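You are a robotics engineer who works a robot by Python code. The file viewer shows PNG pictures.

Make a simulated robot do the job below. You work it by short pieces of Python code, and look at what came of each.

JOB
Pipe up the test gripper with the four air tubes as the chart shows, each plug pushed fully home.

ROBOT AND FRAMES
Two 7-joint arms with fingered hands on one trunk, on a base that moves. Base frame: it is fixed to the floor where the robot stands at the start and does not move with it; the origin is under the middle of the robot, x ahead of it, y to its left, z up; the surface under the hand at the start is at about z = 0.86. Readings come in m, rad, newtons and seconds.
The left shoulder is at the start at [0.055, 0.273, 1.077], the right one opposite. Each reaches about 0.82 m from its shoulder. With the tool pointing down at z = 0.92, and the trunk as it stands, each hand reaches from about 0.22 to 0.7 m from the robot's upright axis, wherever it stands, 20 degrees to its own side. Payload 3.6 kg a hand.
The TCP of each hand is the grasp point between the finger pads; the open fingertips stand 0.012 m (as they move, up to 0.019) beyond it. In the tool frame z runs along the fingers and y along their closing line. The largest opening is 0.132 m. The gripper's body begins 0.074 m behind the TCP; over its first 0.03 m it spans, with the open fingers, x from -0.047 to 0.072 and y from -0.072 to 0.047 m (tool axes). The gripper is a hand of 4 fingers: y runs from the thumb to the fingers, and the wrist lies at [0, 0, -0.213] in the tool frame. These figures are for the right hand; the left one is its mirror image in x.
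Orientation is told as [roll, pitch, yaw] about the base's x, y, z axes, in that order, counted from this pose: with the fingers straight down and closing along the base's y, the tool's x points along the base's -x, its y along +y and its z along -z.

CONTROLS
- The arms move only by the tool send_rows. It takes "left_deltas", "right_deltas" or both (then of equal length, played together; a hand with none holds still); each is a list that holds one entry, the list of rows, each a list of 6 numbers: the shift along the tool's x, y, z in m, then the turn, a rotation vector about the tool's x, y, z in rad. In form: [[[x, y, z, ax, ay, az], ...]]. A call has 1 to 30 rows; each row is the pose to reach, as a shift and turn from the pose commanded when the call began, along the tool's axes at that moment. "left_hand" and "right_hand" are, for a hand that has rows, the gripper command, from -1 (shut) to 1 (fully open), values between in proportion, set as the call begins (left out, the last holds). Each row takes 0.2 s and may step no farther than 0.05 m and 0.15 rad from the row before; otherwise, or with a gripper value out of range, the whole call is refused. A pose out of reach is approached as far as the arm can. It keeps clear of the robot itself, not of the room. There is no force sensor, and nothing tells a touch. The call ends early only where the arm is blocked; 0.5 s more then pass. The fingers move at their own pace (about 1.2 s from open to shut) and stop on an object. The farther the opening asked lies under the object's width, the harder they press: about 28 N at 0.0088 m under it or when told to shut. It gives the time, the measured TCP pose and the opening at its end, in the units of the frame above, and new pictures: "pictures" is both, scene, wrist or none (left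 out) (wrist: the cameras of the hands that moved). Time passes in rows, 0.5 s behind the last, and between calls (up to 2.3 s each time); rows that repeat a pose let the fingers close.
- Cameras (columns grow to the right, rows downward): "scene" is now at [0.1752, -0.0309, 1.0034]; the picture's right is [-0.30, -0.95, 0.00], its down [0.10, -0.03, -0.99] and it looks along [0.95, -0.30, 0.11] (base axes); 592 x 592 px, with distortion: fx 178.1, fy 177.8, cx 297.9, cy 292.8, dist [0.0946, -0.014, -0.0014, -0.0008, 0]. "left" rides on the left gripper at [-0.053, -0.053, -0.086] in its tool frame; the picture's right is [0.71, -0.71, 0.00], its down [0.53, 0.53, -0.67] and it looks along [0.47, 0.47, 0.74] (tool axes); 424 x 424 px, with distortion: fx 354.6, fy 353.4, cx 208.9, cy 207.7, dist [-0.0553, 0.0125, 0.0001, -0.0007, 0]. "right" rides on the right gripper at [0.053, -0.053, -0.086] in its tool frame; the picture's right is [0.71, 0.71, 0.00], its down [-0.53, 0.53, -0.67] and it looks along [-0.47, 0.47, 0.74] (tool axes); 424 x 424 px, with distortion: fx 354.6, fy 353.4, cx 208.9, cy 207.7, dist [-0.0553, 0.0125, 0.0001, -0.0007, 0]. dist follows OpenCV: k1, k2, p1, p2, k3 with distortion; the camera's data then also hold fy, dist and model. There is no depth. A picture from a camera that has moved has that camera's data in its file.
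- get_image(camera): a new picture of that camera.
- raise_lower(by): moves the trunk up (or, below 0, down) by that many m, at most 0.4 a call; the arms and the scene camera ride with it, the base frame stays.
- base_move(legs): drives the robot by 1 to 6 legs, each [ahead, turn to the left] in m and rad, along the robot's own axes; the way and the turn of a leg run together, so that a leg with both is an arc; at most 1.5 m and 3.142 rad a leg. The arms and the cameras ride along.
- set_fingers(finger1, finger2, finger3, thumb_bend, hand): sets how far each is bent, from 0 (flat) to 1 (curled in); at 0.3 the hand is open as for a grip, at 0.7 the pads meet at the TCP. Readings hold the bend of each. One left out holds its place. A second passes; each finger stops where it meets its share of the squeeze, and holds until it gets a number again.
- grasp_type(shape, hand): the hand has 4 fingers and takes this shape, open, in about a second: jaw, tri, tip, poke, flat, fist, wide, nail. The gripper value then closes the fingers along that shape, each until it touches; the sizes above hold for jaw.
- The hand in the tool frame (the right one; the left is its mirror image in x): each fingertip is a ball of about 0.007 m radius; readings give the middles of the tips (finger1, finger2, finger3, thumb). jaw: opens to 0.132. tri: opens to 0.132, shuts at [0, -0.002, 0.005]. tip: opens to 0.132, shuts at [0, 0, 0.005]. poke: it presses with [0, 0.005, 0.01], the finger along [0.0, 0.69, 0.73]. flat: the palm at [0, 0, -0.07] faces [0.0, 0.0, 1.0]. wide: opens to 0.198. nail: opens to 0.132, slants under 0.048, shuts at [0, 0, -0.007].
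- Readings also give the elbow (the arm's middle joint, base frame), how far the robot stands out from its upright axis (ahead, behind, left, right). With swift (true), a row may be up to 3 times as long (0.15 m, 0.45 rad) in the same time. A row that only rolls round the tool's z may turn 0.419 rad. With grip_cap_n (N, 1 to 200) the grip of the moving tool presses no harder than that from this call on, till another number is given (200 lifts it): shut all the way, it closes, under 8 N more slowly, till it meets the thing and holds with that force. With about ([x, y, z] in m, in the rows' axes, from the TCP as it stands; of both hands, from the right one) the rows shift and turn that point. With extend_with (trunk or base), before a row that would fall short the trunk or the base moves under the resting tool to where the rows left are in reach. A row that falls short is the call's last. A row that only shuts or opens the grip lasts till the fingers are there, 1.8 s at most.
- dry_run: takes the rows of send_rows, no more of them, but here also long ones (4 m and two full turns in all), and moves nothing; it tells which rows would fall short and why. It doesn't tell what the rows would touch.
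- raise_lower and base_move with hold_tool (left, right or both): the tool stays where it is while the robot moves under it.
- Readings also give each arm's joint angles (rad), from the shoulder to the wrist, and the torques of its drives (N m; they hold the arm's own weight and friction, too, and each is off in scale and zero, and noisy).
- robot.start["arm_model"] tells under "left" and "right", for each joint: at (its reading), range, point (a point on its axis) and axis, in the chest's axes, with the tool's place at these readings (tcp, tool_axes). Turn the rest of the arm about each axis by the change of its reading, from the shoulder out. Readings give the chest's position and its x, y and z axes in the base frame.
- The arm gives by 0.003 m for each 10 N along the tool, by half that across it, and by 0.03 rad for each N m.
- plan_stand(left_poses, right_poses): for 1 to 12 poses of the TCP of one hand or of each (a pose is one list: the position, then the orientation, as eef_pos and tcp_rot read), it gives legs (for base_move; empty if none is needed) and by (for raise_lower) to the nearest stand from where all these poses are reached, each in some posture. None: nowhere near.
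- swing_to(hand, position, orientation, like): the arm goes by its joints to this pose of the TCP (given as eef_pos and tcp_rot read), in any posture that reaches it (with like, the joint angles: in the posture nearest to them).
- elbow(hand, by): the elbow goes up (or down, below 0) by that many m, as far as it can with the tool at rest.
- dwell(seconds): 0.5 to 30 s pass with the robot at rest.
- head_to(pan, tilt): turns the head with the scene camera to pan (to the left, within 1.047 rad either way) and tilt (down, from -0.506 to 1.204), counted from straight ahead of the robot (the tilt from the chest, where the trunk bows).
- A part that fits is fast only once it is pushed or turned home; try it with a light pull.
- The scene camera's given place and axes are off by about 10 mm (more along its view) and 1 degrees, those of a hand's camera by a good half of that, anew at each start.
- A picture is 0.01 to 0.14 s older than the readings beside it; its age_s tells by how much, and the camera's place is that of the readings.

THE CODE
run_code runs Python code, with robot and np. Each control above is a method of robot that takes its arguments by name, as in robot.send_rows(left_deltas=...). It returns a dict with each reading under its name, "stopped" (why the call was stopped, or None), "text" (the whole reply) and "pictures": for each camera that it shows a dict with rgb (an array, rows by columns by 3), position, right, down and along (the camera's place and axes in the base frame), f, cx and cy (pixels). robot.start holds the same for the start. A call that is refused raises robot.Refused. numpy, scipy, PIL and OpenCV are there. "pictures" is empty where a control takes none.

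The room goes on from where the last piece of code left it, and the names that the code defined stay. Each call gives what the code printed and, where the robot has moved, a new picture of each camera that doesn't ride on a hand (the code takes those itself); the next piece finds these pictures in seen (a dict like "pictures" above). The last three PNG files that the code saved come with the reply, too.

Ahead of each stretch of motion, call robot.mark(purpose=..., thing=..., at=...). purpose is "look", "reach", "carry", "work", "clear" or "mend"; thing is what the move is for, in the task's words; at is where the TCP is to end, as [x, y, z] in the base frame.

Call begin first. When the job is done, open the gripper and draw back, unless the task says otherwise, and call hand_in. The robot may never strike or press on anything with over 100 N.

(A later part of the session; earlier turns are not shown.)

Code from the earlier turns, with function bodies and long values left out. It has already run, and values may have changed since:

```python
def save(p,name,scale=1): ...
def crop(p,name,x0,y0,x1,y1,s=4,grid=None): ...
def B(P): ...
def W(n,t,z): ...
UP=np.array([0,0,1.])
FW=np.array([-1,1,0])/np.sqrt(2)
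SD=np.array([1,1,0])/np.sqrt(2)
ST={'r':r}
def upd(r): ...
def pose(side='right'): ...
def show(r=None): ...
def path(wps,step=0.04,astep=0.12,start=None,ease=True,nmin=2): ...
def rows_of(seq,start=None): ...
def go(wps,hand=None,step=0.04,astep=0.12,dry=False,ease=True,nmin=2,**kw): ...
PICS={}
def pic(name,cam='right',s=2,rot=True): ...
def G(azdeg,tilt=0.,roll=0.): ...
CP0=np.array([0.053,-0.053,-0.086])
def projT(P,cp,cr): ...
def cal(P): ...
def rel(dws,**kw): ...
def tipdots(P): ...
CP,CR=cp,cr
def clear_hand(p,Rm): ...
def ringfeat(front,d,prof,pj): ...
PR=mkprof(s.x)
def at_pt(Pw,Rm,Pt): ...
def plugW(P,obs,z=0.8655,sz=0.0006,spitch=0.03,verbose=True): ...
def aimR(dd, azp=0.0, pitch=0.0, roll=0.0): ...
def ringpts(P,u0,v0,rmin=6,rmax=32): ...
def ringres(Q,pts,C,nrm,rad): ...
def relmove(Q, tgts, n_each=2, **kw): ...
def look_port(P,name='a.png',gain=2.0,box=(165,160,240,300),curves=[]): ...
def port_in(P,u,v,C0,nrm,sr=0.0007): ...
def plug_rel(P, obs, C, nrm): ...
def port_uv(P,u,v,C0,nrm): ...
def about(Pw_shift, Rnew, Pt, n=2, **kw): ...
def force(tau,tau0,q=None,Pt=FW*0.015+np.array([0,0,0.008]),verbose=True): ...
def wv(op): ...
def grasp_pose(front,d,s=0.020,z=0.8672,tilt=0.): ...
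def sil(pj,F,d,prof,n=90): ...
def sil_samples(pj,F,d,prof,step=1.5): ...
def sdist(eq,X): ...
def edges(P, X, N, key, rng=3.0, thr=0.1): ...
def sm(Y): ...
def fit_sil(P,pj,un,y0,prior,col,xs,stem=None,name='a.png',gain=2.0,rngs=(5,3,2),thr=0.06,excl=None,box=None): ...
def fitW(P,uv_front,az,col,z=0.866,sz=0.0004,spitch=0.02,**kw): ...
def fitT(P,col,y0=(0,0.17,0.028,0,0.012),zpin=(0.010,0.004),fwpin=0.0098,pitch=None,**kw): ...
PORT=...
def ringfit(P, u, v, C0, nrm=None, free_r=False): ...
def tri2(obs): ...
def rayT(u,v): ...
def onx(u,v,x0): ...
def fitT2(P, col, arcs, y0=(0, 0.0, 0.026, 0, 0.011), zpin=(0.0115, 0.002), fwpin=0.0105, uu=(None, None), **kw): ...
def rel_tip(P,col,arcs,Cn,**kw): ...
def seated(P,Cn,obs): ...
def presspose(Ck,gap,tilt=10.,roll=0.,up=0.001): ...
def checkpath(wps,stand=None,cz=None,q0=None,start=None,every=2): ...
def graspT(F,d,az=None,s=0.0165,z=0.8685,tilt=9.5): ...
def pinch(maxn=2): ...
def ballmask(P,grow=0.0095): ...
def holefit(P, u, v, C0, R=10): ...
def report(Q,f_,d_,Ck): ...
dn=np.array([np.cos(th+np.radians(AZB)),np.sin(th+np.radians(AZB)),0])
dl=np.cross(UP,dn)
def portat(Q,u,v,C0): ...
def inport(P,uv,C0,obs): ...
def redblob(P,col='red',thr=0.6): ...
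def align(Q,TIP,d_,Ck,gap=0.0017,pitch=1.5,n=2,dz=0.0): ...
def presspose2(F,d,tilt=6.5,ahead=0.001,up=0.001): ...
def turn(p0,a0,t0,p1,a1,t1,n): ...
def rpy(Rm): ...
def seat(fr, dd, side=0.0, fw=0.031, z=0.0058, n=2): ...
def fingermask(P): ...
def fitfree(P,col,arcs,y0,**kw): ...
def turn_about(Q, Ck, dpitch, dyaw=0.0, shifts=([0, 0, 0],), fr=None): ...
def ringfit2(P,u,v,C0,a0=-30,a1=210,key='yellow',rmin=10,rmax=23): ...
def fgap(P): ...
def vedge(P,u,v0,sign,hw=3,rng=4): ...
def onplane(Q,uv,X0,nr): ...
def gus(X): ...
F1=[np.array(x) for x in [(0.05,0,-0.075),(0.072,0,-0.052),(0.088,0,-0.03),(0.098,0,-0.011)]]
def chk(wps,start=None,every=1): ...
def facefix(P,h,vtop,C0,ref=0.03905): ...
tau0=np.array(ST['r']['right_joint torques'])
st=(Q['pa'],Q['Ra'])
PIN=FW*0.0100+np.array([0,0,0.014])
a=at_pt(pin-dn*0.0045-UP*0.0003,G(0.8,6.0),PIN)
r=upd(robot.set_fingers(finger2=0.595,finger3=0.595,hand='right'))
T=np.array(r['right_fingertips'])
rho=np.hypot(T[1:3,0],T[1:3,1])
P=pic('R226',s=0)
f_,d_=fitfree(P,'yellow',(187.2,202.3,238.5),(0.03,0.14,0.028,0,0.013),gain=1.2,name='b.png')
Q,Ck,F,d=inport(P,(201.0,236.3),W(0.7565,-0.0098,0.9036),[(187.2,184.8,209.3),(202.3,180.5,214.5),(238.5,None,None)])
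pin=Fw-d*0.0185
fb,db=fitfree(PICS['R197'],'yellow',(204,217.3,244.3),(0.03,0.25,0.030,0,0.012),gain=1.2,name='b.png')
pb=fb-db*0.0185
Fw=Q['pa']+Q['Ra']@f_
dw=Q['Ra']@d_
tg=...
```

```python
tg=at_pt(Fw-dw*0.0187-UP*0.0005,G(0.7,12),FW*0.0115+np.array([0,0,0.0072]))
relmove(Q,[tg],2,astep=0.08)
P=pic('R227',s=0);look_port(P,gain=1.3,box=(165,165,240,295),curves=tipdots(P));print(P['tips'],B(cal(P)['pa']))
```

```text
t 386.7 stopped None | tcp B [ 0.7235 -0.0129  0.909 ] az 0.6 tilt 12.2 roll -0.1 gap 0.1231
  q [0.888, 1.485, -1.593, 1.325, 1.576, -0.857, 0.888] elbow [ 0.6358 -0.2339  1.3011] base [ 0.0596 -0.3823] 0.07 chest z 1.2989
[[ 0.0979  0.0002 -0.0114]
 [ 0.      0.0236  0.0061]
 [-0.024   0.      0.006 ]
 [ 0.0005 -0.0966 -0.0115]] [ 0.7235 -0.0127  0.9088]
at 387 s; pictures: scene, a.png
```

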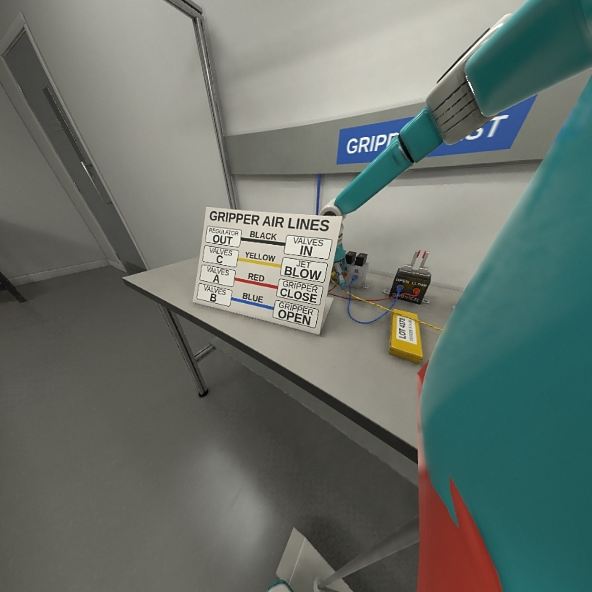

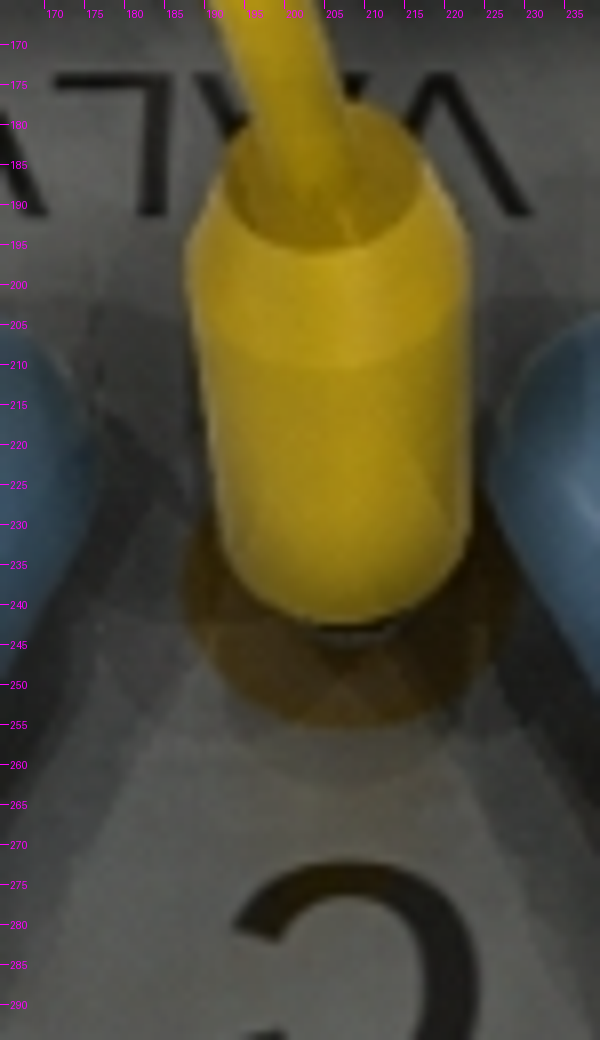

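```python
print(ST['r']['right_joint torques'],tau0);force(ST['r']['right_joint torques'],tau0)
S=pic('s20','scene',0);crop(S,'b.png',280,170,400,300,8,10)
print(clear_hand(*pose()))
f_,d_=fitfree(P,'yellow',(195.8,210.4,242.5),(0.03,0.2,0.027,0.001,0.009),gain=1.2,name='a.png')
Q=cal(P);print(B(Q['pa']+Q['Ra']@f_))
r=upd(robot.get_image(camera='right')) if False else None
```

```text
[8.43, 10.25, 4.2, -1.6, 0.04, 0.03, -0.06] [ 8.35 11.96  4.41 -1.37  0.04  0.05 -0.03]
force on plug fwd/left/up [ 0.3  0.3 -1.7] resid [ 0.5 -1.2  0.  -0.3 -0.  -0.1 -0. ]
{'wrist': 0.023, 'neck': 0.065, 'palm': 0.095, 'cam': 0.062, 'f1': 0.156, 'th': 0.135}
edge pts 88 rms px 0.31 mean -0.04 sd [0.007  0.01   0.0008 0.0001 0.0007]
yaw 2.4 level at 11.4 front fw/side/z [0.0259 0.002  0.0108]
[ 0.7511 -0.0104  0.9036]
at 387 s; pictures: b.png, a.png
```

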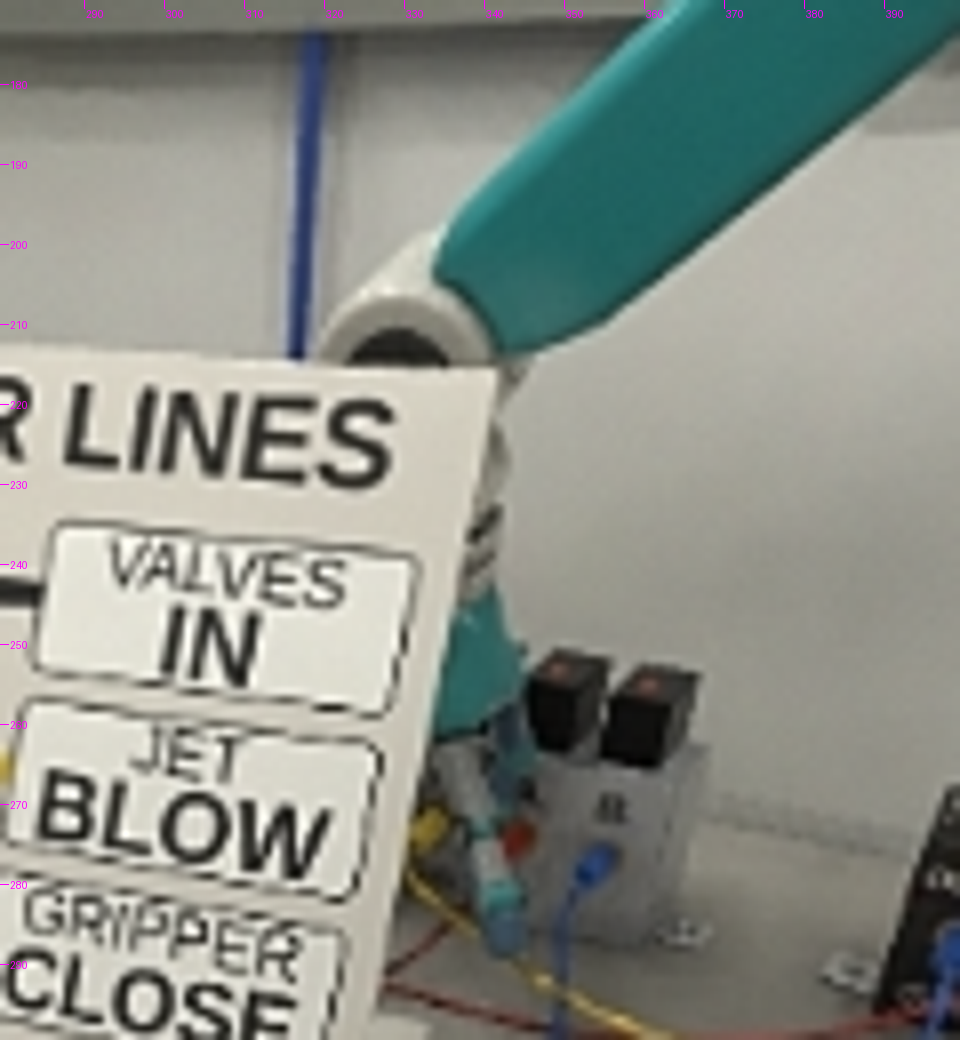

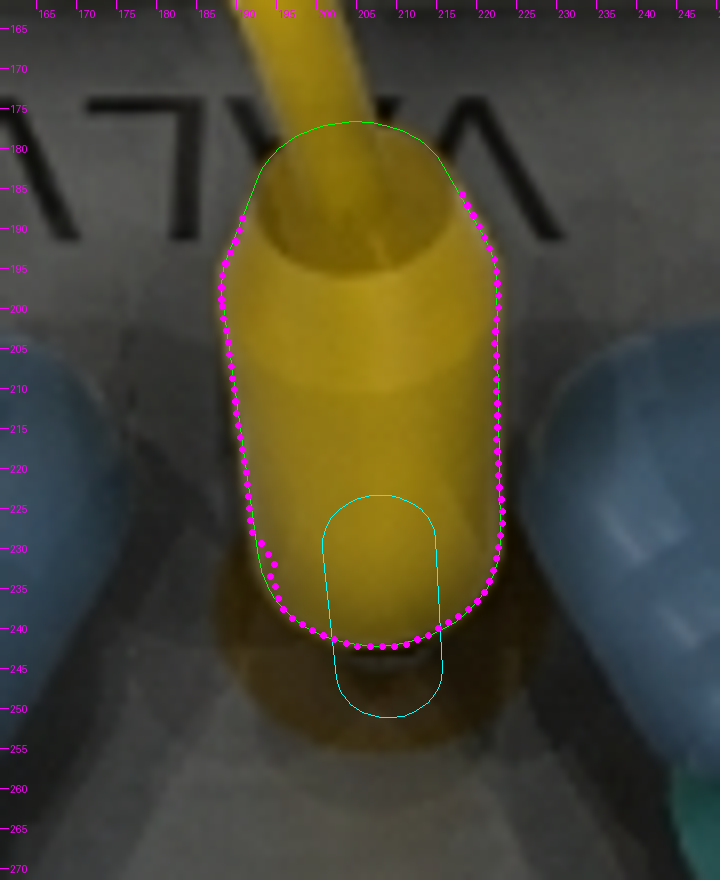

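```python
P=pic('R228',s=0);Q=cal(P);print(B(np.array(P['position'])-Q['Ra']@CP0),B(np.array(PICS['R227']['position'])-Q['Ra']@CP0))
look_port(P,gain=1.3,box=(165,165,240,295))
```

```text
[ 0.7236 -0.0126  0.9085] [ 0.7236 -0.0126  0.9085]
at 387 s; pictures: a.png
```

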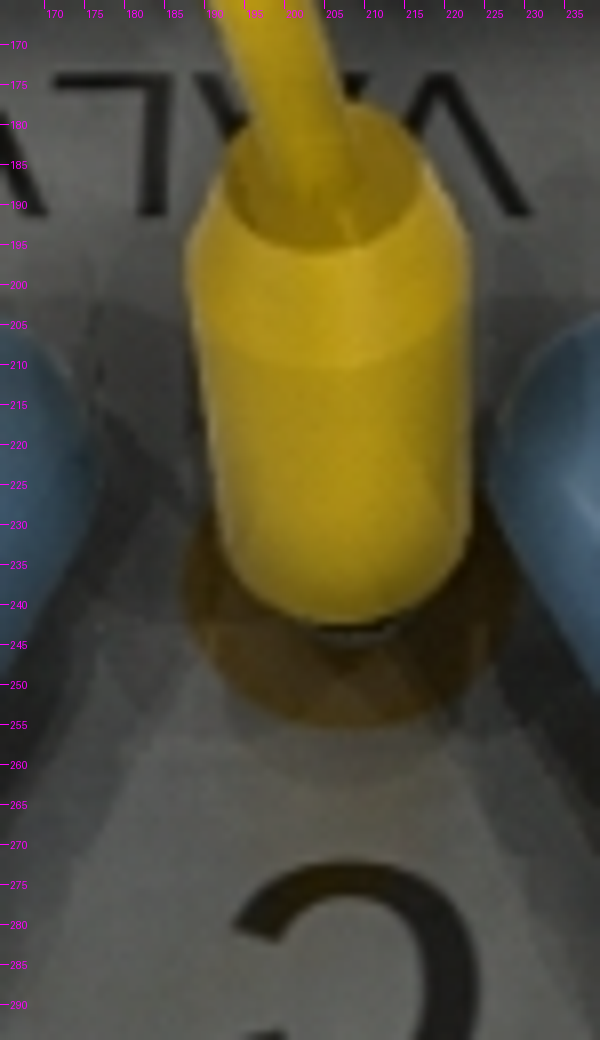

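```python
r=rel([(-dn*3.8+dl*1.6-UP*0.5)*1e-3])
tau0=np.array(ST['r']['right_joint torques'])
P=pic('R229',s=0);look_port(P,'b.png',gain=1.3,box=(165,165,240,295));print(B(cal(P)['pa']),tau0)
```

```text
t 387.2 stopped None | tcp B [ 0.7194 -0.0103  0.9064] az 0.7 tilt 12.1 roll -0.1 gap 0.1231
  q [0.89, 1.48, -1.593, 1.332, 1.567, -0.86, 0.902] elbow [ 0.637  -0.2314  1.3004] base [ 0.0596 -0.3823] 0.07 chest z 1.2982
[ 0.7191 -0.01    0.9072] [ 9.33 10.41  4.15 -1.13 -0.13 -0.12  0.06]
at 387 s; pictures: scene, b.png
```

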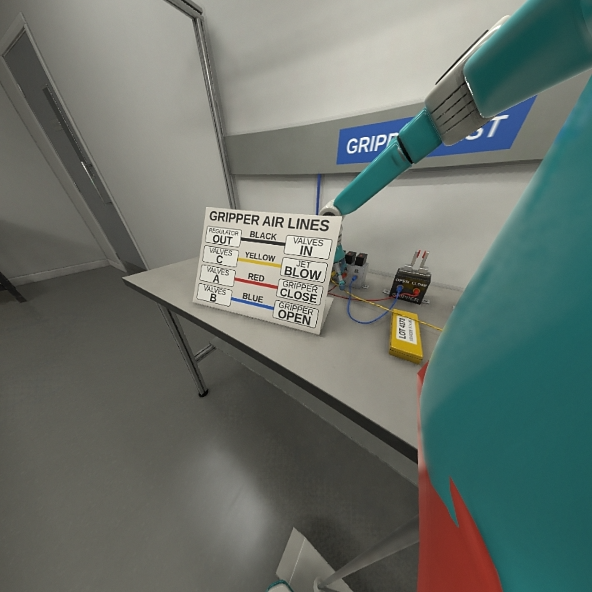

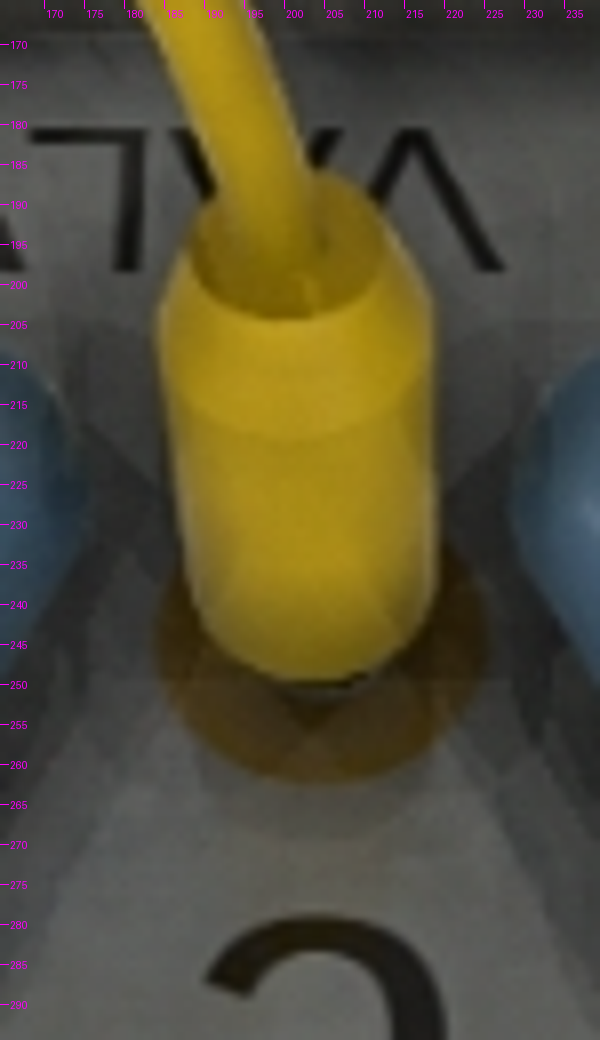

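```python
pinch(1)
force(ST['r']['right_joint torques'],tau0)
P=pic('R230',s=0);look_port(P,gain=1.4,box=(165,165,240,295));print(fgap(P));show()
look_port(PICS['R198'],'b.png',gain=1.4,box=(165,165,240,295));print(fgap(PICS['R198']))
```

```text
rho [0.0154 0.0163] z [0.009  0.0101] tcp z 0.9085
force on plug fwd/left/up [-0.7  0.  -3.4] resid [-0.2  0.6 -0.   0.1  0.   0.  -0. ]
28.6
t 388.3 stopped None | tcp B [ 0.719  -0.0104  0.9085] az 0.6 tilt 12.1 roll 0.0 gap 0.1231
  q [0.892, 1.482, -1.592, 1.333, 1.567, -0.86, 0.904] elbow [ 0.6338 -0.232   1.3029] base [ 0.0596 -0.3823] 0.07 chest z 1.2983
25.8
at 388 s; pictures: scene, a.png, b.png
```

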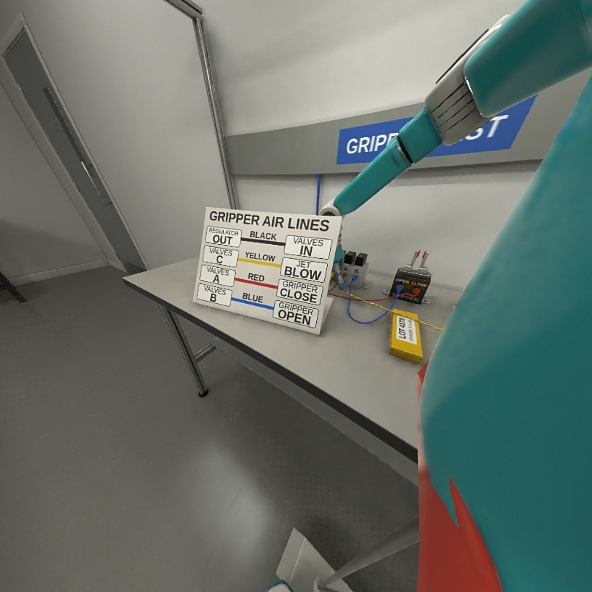

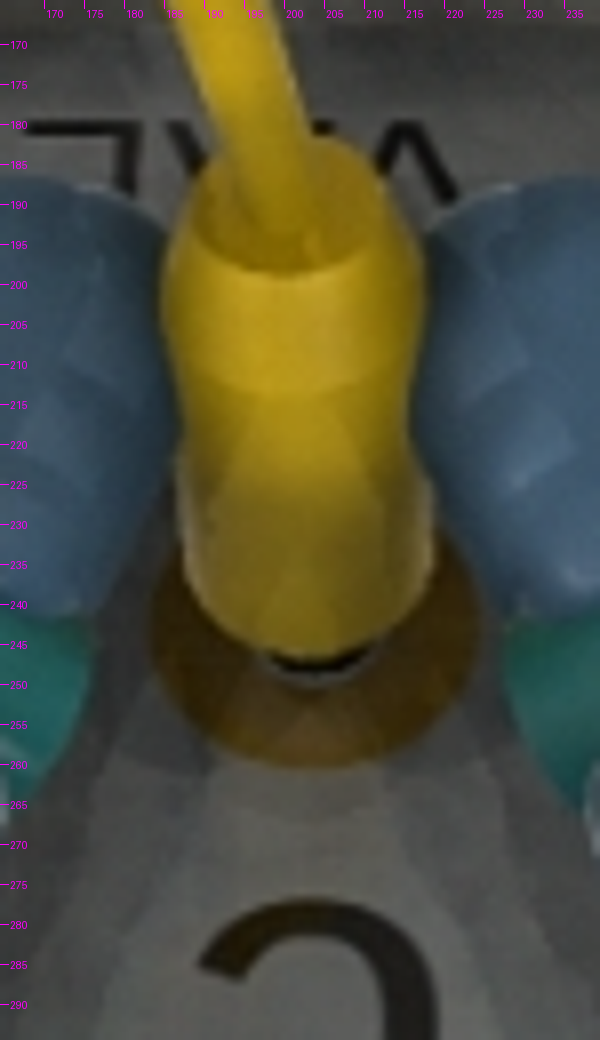

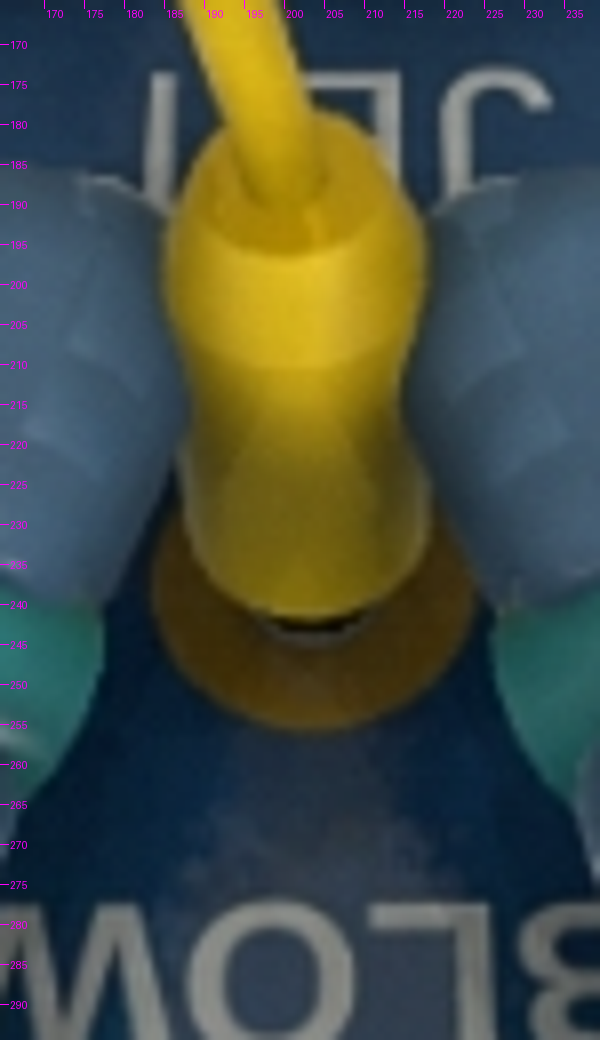

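```python
robot.mark(purpose='work',thing='press the yellow plug home in valves C',at=[float(x) for x in pose()[0]+dn*0.008+UP*0.002])
r=rel([(dn*f+dl*l+UP*u)*1e-3 for f,l,u in [(1.0,0.2,1.1),(4.5,0,2.0),(9,-0.4,2.8),(14,-0.9,3.4),(20,-1.5,3.7)]])
force(r['right_joint torques'],tau0)
P=pic('R231',s=0);look_port(P,gain=1.6,box=(165,160,240,290));save(P,'b.png',2)
T=np.array(ST['r']['right_fingertips']);print(np.hypot(T[1:3,0],T[1:3,1]))
```

```text
t 389.8 stopped None | tcp B [ 0.7289 -0.0107  0.9118] az 0.8 tilt 11.0 roll 0.1 gap 0.1231
  q [0.874, 1.477, -1.571, 1.274, 1.63, -0.866, 0.812] elbow [ 0.6334 -0.235   1.2992] base [ 0.0596 -0.3823] 0.07 chest z 1.3
force on plug fwd/left/up [18.4  1.7 -1. ] resid [-0.9  0.3  0.3 -0.3  0.1  0.  -0.1]
[0.0139 0.0137]
at 390 s; pictures: scene, a.png, b.png
```

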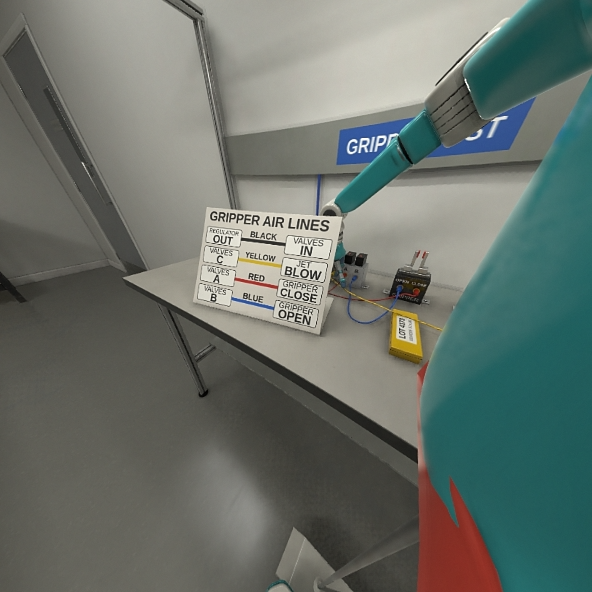

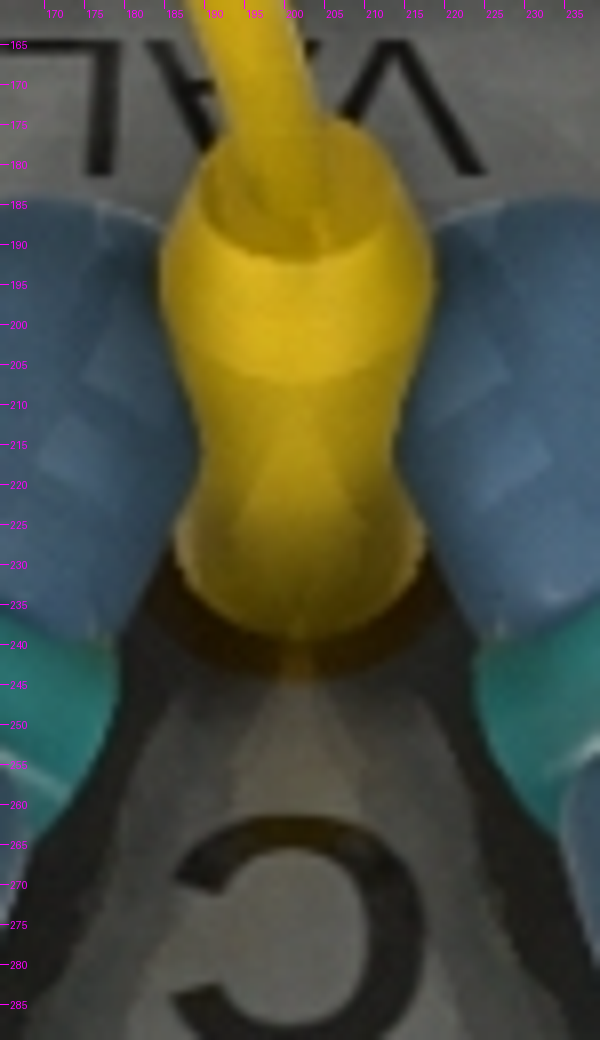

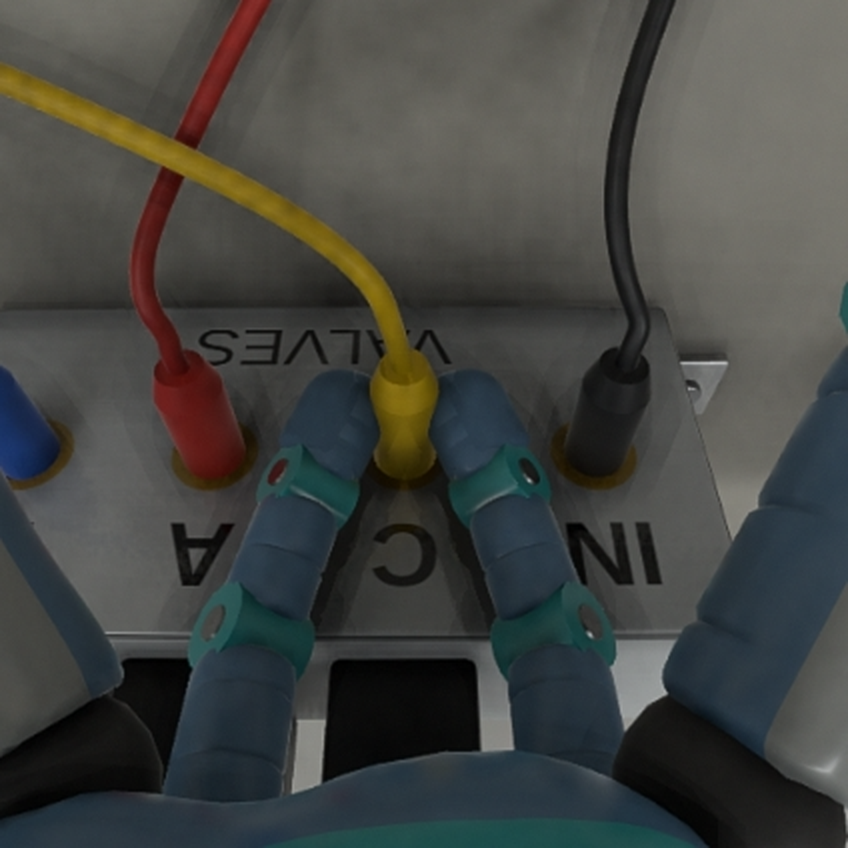

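```python
robot.mark(purpose='work',thing='light pull on the yellow plug in valves C',at=[float(x) for x in pose()[0]-dn*0.004])
r=rel([(dn*f+dl*l+UP*u)*1e-3 for f,l,u in [(1.5,0,0),(-5,0.7,-0.4),(-11,1.5,-1.0),(-16.5,2.2,-1.5)]])
force(r['right_joint torques'],tau0)
P=pic('R232',s=0);look_port(P,gain=1.6,box=(165,160,240,290));print(fgap(P))
```

```text
t 390.8 stopped None | tcp B [ 0.7249 -0.01    0.9115] az 0.3 tilt 12.3 roll 0.0 gap 0.1231
  q [0.885, 1.482, -1.576, 1.314, 1.576, -0.871, 0.881] elbow [ 0.6316 -0.233   1.3   ] base [ 0.0596 -0.3823] 0.07 chest z 1.2995
force on plug fwd/left/up [-3.3  1.6 -3.7] resid [-0.2  0.4  0.  -0.1  0.1  0.  -0.1]
26.6
at 391 s; pictures: scene, a.png
```

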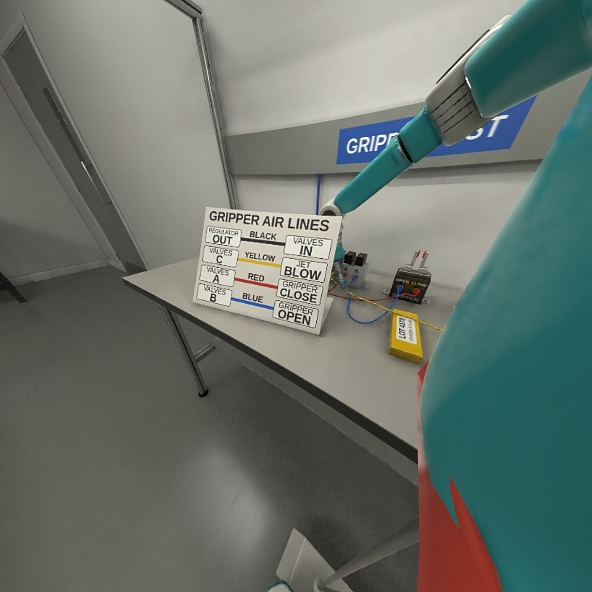

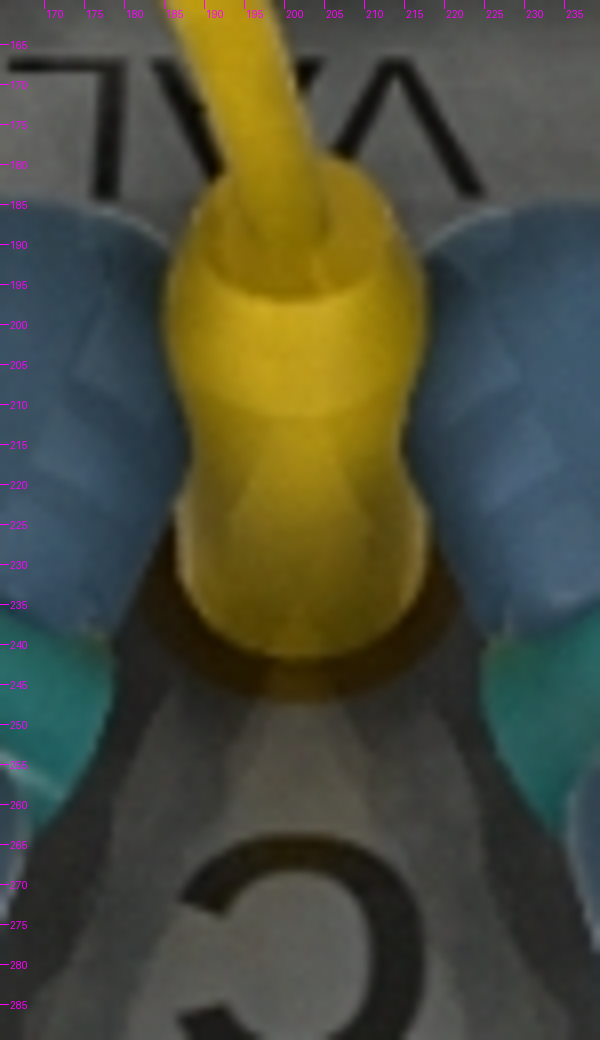

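```python
p,Rm=pose()
wps=[(p-dn*0.008+UP*0.014,G(0,8)),(W(0.706,-0.022,0.947),G(0,2)),(W(0.702,-0.11,0.955),G(0,0.5)),(W(0.685,-0.19,0.965),G(8,1)),(W(0.62,-0.28,1.00),G(35,4))]
q=checkpath(wps,every=1)
for p_,R_ in path(wps,0.03,0.12):
    print(B(p_).round(3),'gus',round(min(gus(p_+R_@x) for x in F1)-0.010,3),[B(p_+R_@np.array(x)).round(3).tolist() for x in [(0,0.024,0.005),(0,0.047,-0.04),(-0.047,0,-0.04),(0,-0.1,-0.012)]])
go(wps,dry=True)
print({k:B(v).round(3).tolist() for k,v in PORT.items()})
```

```text
[ 0.719 -0.01   0.921] az 0 wrist 0.031 forearm 0.037 err 0.0001 q [ 0.88  1.5  -1.56  1.31  1.65 -0.89  0.81] elbow [ 0.63 -0.24  1.31]
[ 0.708 -0.019  0.945] az 0 cam 0.034 forearm 0.056 err 0.0002 q [ 0.88  1.57 -1.51  1.35  1.8  -0.93  0.71] elbow [ 0.64 -0.25  1.32]
[ 0.703 -0.037  0.95 ] az 0 cam 0.025 forearm 0.058 err 0.0001 q [ 0.86  1.63 -1.51  1.42  1.83 -0.91  0.69] elbow [ 0.64 -0.27  1.33]
[ 0.703 -0.065  0.952] az 0 cam 0.019 forearm 0.057 err 0.0001 q [ 0.82  1.7  -1.53  1.51  1.84 -0.86  0.69] elbow [ 0.65 -0.29  1.35]
[ 0.703 -0.095  0.954] az 0 cam 0.026 forearm 0.064 err 0.0001 q [ 0.79  1.78 -1.55  1.6   1.85 -0.81  0.68] elbow [ 0.65 -0.3   1.36]
[ 0.701 -0.122  0.956] az 1 cam 0.044 forearm 0.075 err 0.0001 q [ 0.76  1.85 -1.57  1.68  1.85 -0.75  0.65] elbow [ 0.65 -0.32  1.37]
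[ 0.696 -0.149  0.959] az 4 cam 0.069 forearm 0.089 err 0.0001 q [ 0.73  1.91 -1.6   1.77  1.83 -0.7   0.62] elbow [ 0.64 -0.34  1.39]
[ 0.69  -0.175  0.962] az 6 f1 0.075 forearm 0.105 err 0.0001 q [ 0.71  1.98 -1.62  1.85  1.81 -0.64  0.59] elbow [ 0.64 -0.35  1.4 ]
[ 0.682 -0.198  0.967] az 10 f1 0.081 forearm 0.121 err 0.0001 q [ 0.68  2.04 -1.65  1.94  1.76 -0.59  0.55] elbow [ 0.63 -0.36  1.41]
[ 0.67  -0.22   0.973] az 16 f1 0.096 forearm 0.138 err 0.0001 q [ 0.66  2.1  -1.67  2.03  1.69 -0.54  0.51] elbow [ 0.63 -0.38  1.43]
[ 0.657 -0.241  0.98 ] az 22 f1 0.119 forearm 0.157 err 0.0001 q [ 0.64  2.17 -1.69  2.13  1.6  -0.49  0.47] elbow [ 0.62 -0.39  1.44]
[ 0.641 -0.26   0.989] az 28 f1 0.146 forearm 0.178 err 0.0002 q [ 0.61  2.24 -1.71  2.23  1.49 -0.45  0.46] elbow [ 0.61 -0.4   1.46]
[ 0.627 -0.274  0.996] az 33 palm 0.163 forearm 0.194 err 0.0002 q [ 0.6   2.29 -1.73  2.3   1.39 -0.43  0.46] elbow [ 0.6  -0.41  1.47]
[ 0.62 -0.28  1.  ] az 35 palm 0.169 forearm 0.201 err 0.0001 q [ 0.6   2.31 -1.74  2.34  1.34 -0.42  0.46] elbow [ 0.6  -0.41  1.47]
[ 0.719 -0.01   0.921] gus 0.05 [[0.737, 0.007, 0.919], [0.746, 0.024, 0.966], [0.746, -0.043, 0.966], [0.648, -0.08, 0.922]]
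[ 0.708 -0.019  0.945] gus 0.043 [[0.725, -0.002, 0.941], [0.739, 0.014, 0.986], [0.739, -0.052, 0.986], [0.636, -0.09, 0.952]]
[ 0.703 -0.037  0.95 ] gus 0.032 [[0.72, -0.02, 0.946], [0.735, -0.004, 0.991], [0.735, -0.07, 0.991], [0.632, -0.108, 0.96]]
[ 0.703 -0.065  0.952] gus 0.031 [[0.72, -0.048, 0.947], [0.735, -0.031, 0.993], [0.735, -0.098, 0.993], [0.632, -0.135, 0.963]]
[ 0.703 -0.095  0.954] gus 0.048 [[0.72, -0.078, 0.949], [0.736, -0.062, 0.994], [0.736, -0.128, 0.994], [0.632, -0.166, 0.965]]
[ 0.701 -0.122  0.956] gus 0.07 [[0.717, -0.105, 0.951], [0.733, -0.088, 0.997], [0.734, -0.155, 0.997], [0.631, -0.194, 0.968]]
[ 0.696 -0.149  0.959] gus 0.095 [[0.712, -0.131, 0.954], [0.727, -0.114, 0.999], [0.731, -0.18, 0.999], [0.63, -0.224, 0.97]]
[ 0.69  -0.175  0.962] gus 0.121 [[0.705, -0.156, 0.958], [0.719, -0.138, 1.003], [0.726, -0.204, 1.003], [0.628, -0.253, 0.973]]
[ 0.682 -0.198  0.967] gus 0.146 [[0.695, -0.178, 0.962], [0.708, -0.16, 1.007], [0.719, -0.225, 1.007], [0.624, -0.28, 0.977]]
[ 0.67  -0.22   0.973] gus 0.172 [[0.682, -0.199, 0.968], [0.692, -0.179, 1.014], [0.71, -0.243, 1.014], [0.622, -0.308, 0.982]]
[ 0.657 -0.241  0.98 ] gus 0.198 [[0.666, -0.218, 0.976], [0.673, -0.198, 1.022], [0.698, -0.26, 1.021], [0.618, -0.333, 0.989]]
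[ 0.641 -0.26   0.989] gus 0.223 [[0.648, -0.237, 0.985], [0.652, -0.216, 1.031], [0.684, -0.275, 1.031], [0.611, -0.356, 0.997]]
[ 0.627 -0.274  0.996] gus 0.24 [[0.632, -0.25, 0.992], [0.634, -0.23, 1.038], [0.671, -0.285, 1.038], [0.605, -0.372, 1.004]]
[ 0.62 -0.28  1.  ] gus 0.248 [[0.624, -0.256, 0.996], [0.626, -0.235, 1.042], [0.664, -0.29, 1.042], [0.602, -0.379, 1.007]]
12 rows; every row is in reach
right fingertips at the last pose, as now bent (base frame): [[0.451, -0.372, 1.007], [0.549, -0.395, 0.99], [0.557, -0.415, 0.99], [0.505, -0.499, 1.006]]
{'OUT': [0.754, 0.166, 0.904], 'IN': [0.755, 0.031, 0.904], 'C': [0.757, -0.009, 0.904], 'A': [0.758, -0.049, 0.904], 'B': [0.758, -0.088, 0.903], 'OPEN': [0.76, -0.233, 0.903], 'CLOSE': [0.761, -0.276, 0.904], 'BLOW': [0.761, -0.424, 0.904]}
at 391 s; pictures: scene
```

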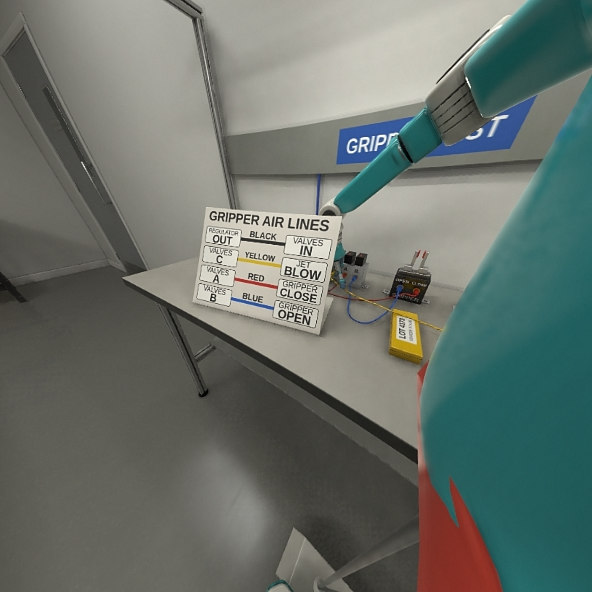

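```python
wps=[(p-dn*0.007+UP*0.014,G(0,8)),(W(0.709,-0.020,0.941),G(0,2)),(W(0.707,-0.105,0.946),G(0,0.5)),(W(0.688,-0.185,0.96),G(8,1)),(W(0.625,-0.27,0.995),G(38,5))]
q=checkpath(wps,every=1)
robot.mark(purpose='clear',thing='yellow plug in valves C',at=[float(x) for x in wps[-1][0]])
r=upd(robot.set_fingers(finger2=0.595,finger3=0.595,hand='right'));show();T=np.array(r['right_fingertips']);rho=np.hypot(T[1:3,0],T[1:3,1]);print(rho)
P=pic('R233',s=0);look_port(P,gain=1.4,box=(165,160,240,290));save(P,'b.png',2)
```

```text
[ 0.72  -0.01   0.922] az 0 wrist 0.032 forearm 0.038 err 0.0001 q [ 0.88  1.5  -1.55  1.31  1.66 -0.89  0.81] elbow [ 0.63 -0.24  1.31]
[ 0.71  -0.018  0.94 ] az 0 cam 0.039 forearm 0.057 err 0.0002 q [ 0.86  1.56 -1.51  1.32  1.81 -0.93  0.68] elbow [ 0.64 -0.25  1.32]
[ 0.706 -0.037  0.943] az 0 cam 0.032 forearm 0.057 err 0.0001 q [ 0.84  1.61 -1.51  1.4   1.84 -0.9   0.67] elbow [ 0.64 -0.26  1.33]
[ 0.707 -0.067  0.944] az 0 cam 0.027 forearm 0.058 err 0.0001 q [ 0.8   1.69 -1.53  1.49  1.85 -0.85  0.67] elbow [ 0.65 -0.28  1.34]
[ 0.707 -0.098  0.945] az 0 cam 0.035 forearm 0.066 err 0.0001 q [ 0.76  1.77 -1.55  1.57  1.87 -0.79  0.65] elbow [ 0.65 -0.3   1.35]
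[ 0.704 -0.126  0.948] az 2 cam 0.052 forearm 0.077 err 0.0001 q [ 0.73  1.84 -1.57  1.66  1.86 -0.73  0.62] elbow [ 0.65 -0.32  1.37]
[ 0.698 -0.154  0.953] az 5 cam 0.076 forearm 0.091 err 0.0001 q [ 0.71  1.91 -1.6   1.76  1.84 -0.68  0.59] elbow [ 0.64 -0.34  1.38]
[ 0.691 -0.179  0.958] az 7 f1 0.078 forearm 0.106 err 0.0001 q [ 0.68  1.98 -1.62  1.85  1.81 -0.63  0.57] elbow [ 0.64 -0.35  1.4 ]
[ 0.681 -0.2    0.964] az 12 f1 0.084 forearm 0.121 err 0.0001 q [ 0.66  2.04 -1.64  1.94  1.74 -0.58  0.53] elbow [ 0.63 -0.36  1.41]
[ 0.67  -0.22   0.971] az 19 f1 0.099 forearm 0.138 err 0.0001 q [ 0.64  2.1  -1.66  2.04  1.66 -0.52  0.49] elbow [ 0.63 -0.38  1.43]
[ 0.657 -0.238  0.978] az 25 f1 0.121 forearm 0.155 err 0.0001 q [ 0.62  2.16 -1.68  2.13  1.56 -0.48  0.47] elbow [ 0.62 -0.39  1.44]
[ 0.643 -0.255  0.986] az 31 f1 0.145 forearm 0.173 err 0.0002 q [ 0.6   2.22 -1.7   2.22  1.45 -0.44  0.46] elbow [ 0.61 -0.4   1.45]
[ 0.631 -0.265  0.992] az 36 palm 0.156 forearm 0.187 err 0.0002 q [ 0.59  2.26 -1.71  2.29  1.35 -0.42  0.46] elbow [ 0.61 -0.4   1.46]
[ 0.625 -0.27   0.995] az 38 palm 0.16 forearm 0.193 err 0.0001 q [ 0.59  2.28 -1.72  2.32  1.3  -0.41  0.46] elbow [ 0.6  -0.41  1.47]
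t 392.1 stopped None | tcp B [ 0.7224 -0.0092  0.911 ] az 0.6 tilt 12.0 roll -0.1 gap 0.1231
  q [0.883, 1.48, -1.576, 1.318, 1.576, -0.869, 0.883] elbow [ 0.6324 -0.2312  1.3014] base [ 0.0596 -0.3823] 0.07 chest z 1.2995
[0.0246 0.0261]
at 392 s; pictures: scene, a.png, b.png
```

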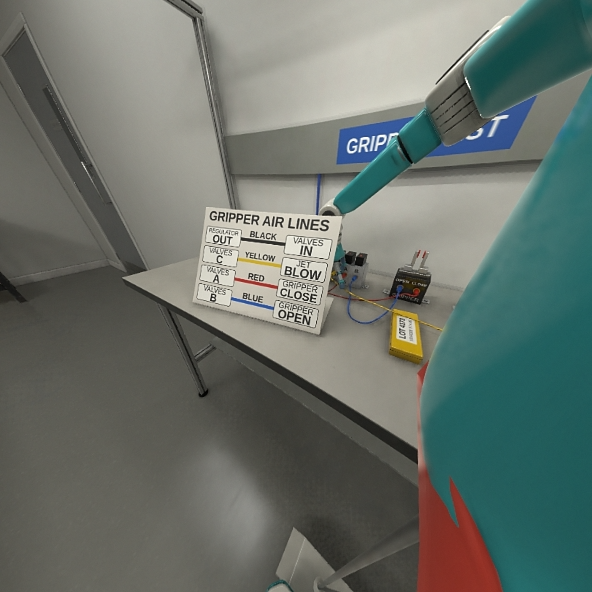

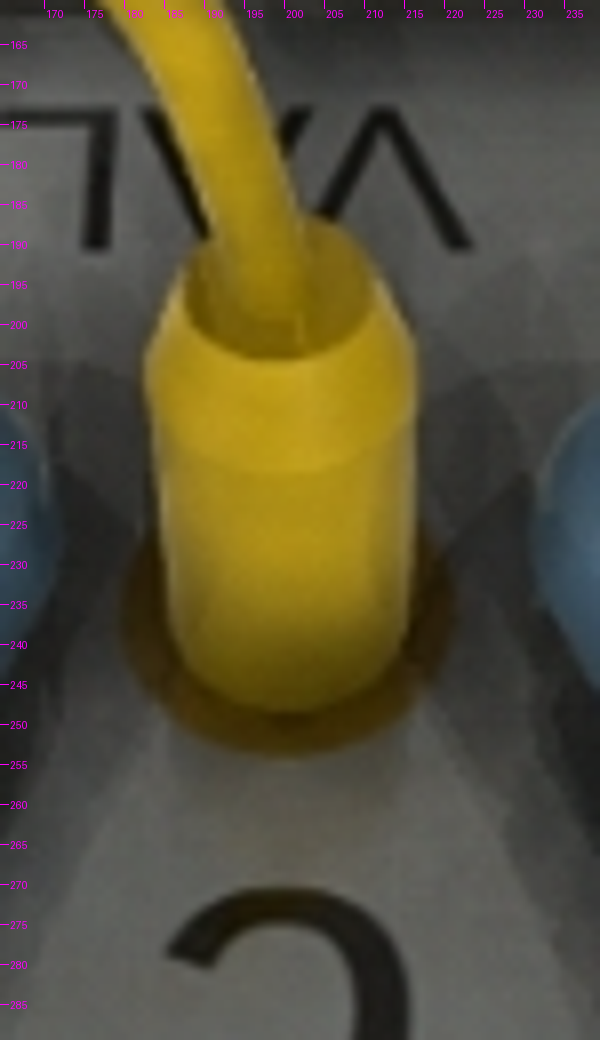

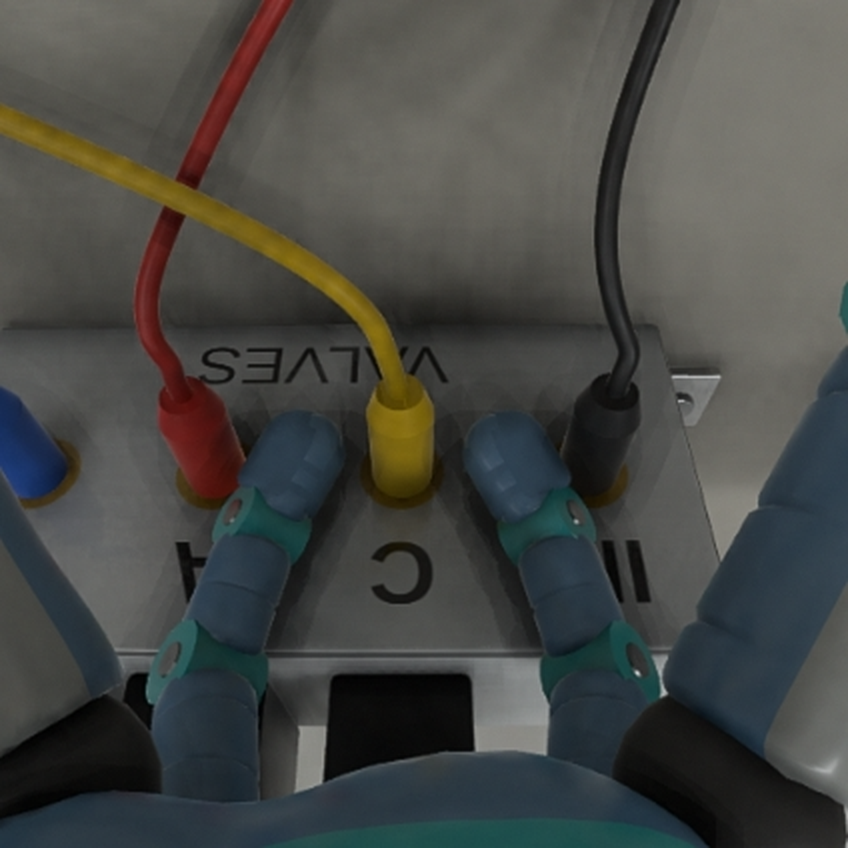

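```python
p,Rm=pose()
wps[0]=(p-dn*0.005+UP*0.014,G(0,8))
r=go(wps,step=0.035)
if not r['stopped']:
    r=upd(robot.grasp_type(shape='jaw',hand='right'));show();print(r['right_fingertips'])
P=pic('R234');
S=pic('s21','scene',0);crop(S,'b.png',300,220,500,380,5,20)
```

```text
t 395.1 stopped None | tcp B [ 0.6256 -0.2707  0.9933] az 37.9 tilt 5.2 roll 0.2 gap 0.1231
  q [0.588, 2.281, -1.728, 2.327, 1.271, -0.405, 0.494] elbow [ 0.6055 -0.4062  1.4678] base [ 0.0596 -0.3823] 0.07 chest z 1.3007
t 396.0 stopped None | tcp B [ 0.6258 -0.2703  0.9931] az 37.8 tilt 5.1 roll 0.3 gap 0.1316
  q [0.588, 2.279, -1.728, 2.325, 1.274, -0.405, 0.494] elbow [ 0.6048 -0.4058  1.4681] base [ 0.0596 -0.3823] 0.07 chest z 1.3007
[[0.0741, 0.0003, 0.0057], [0.0001, 0.0715, 0.0061], [-0.0705, 0.0004, 0.0058], [0.0001, -0.0726, 0.0055]]
at 396 s; pictures: scene, R234.png, b.png
```

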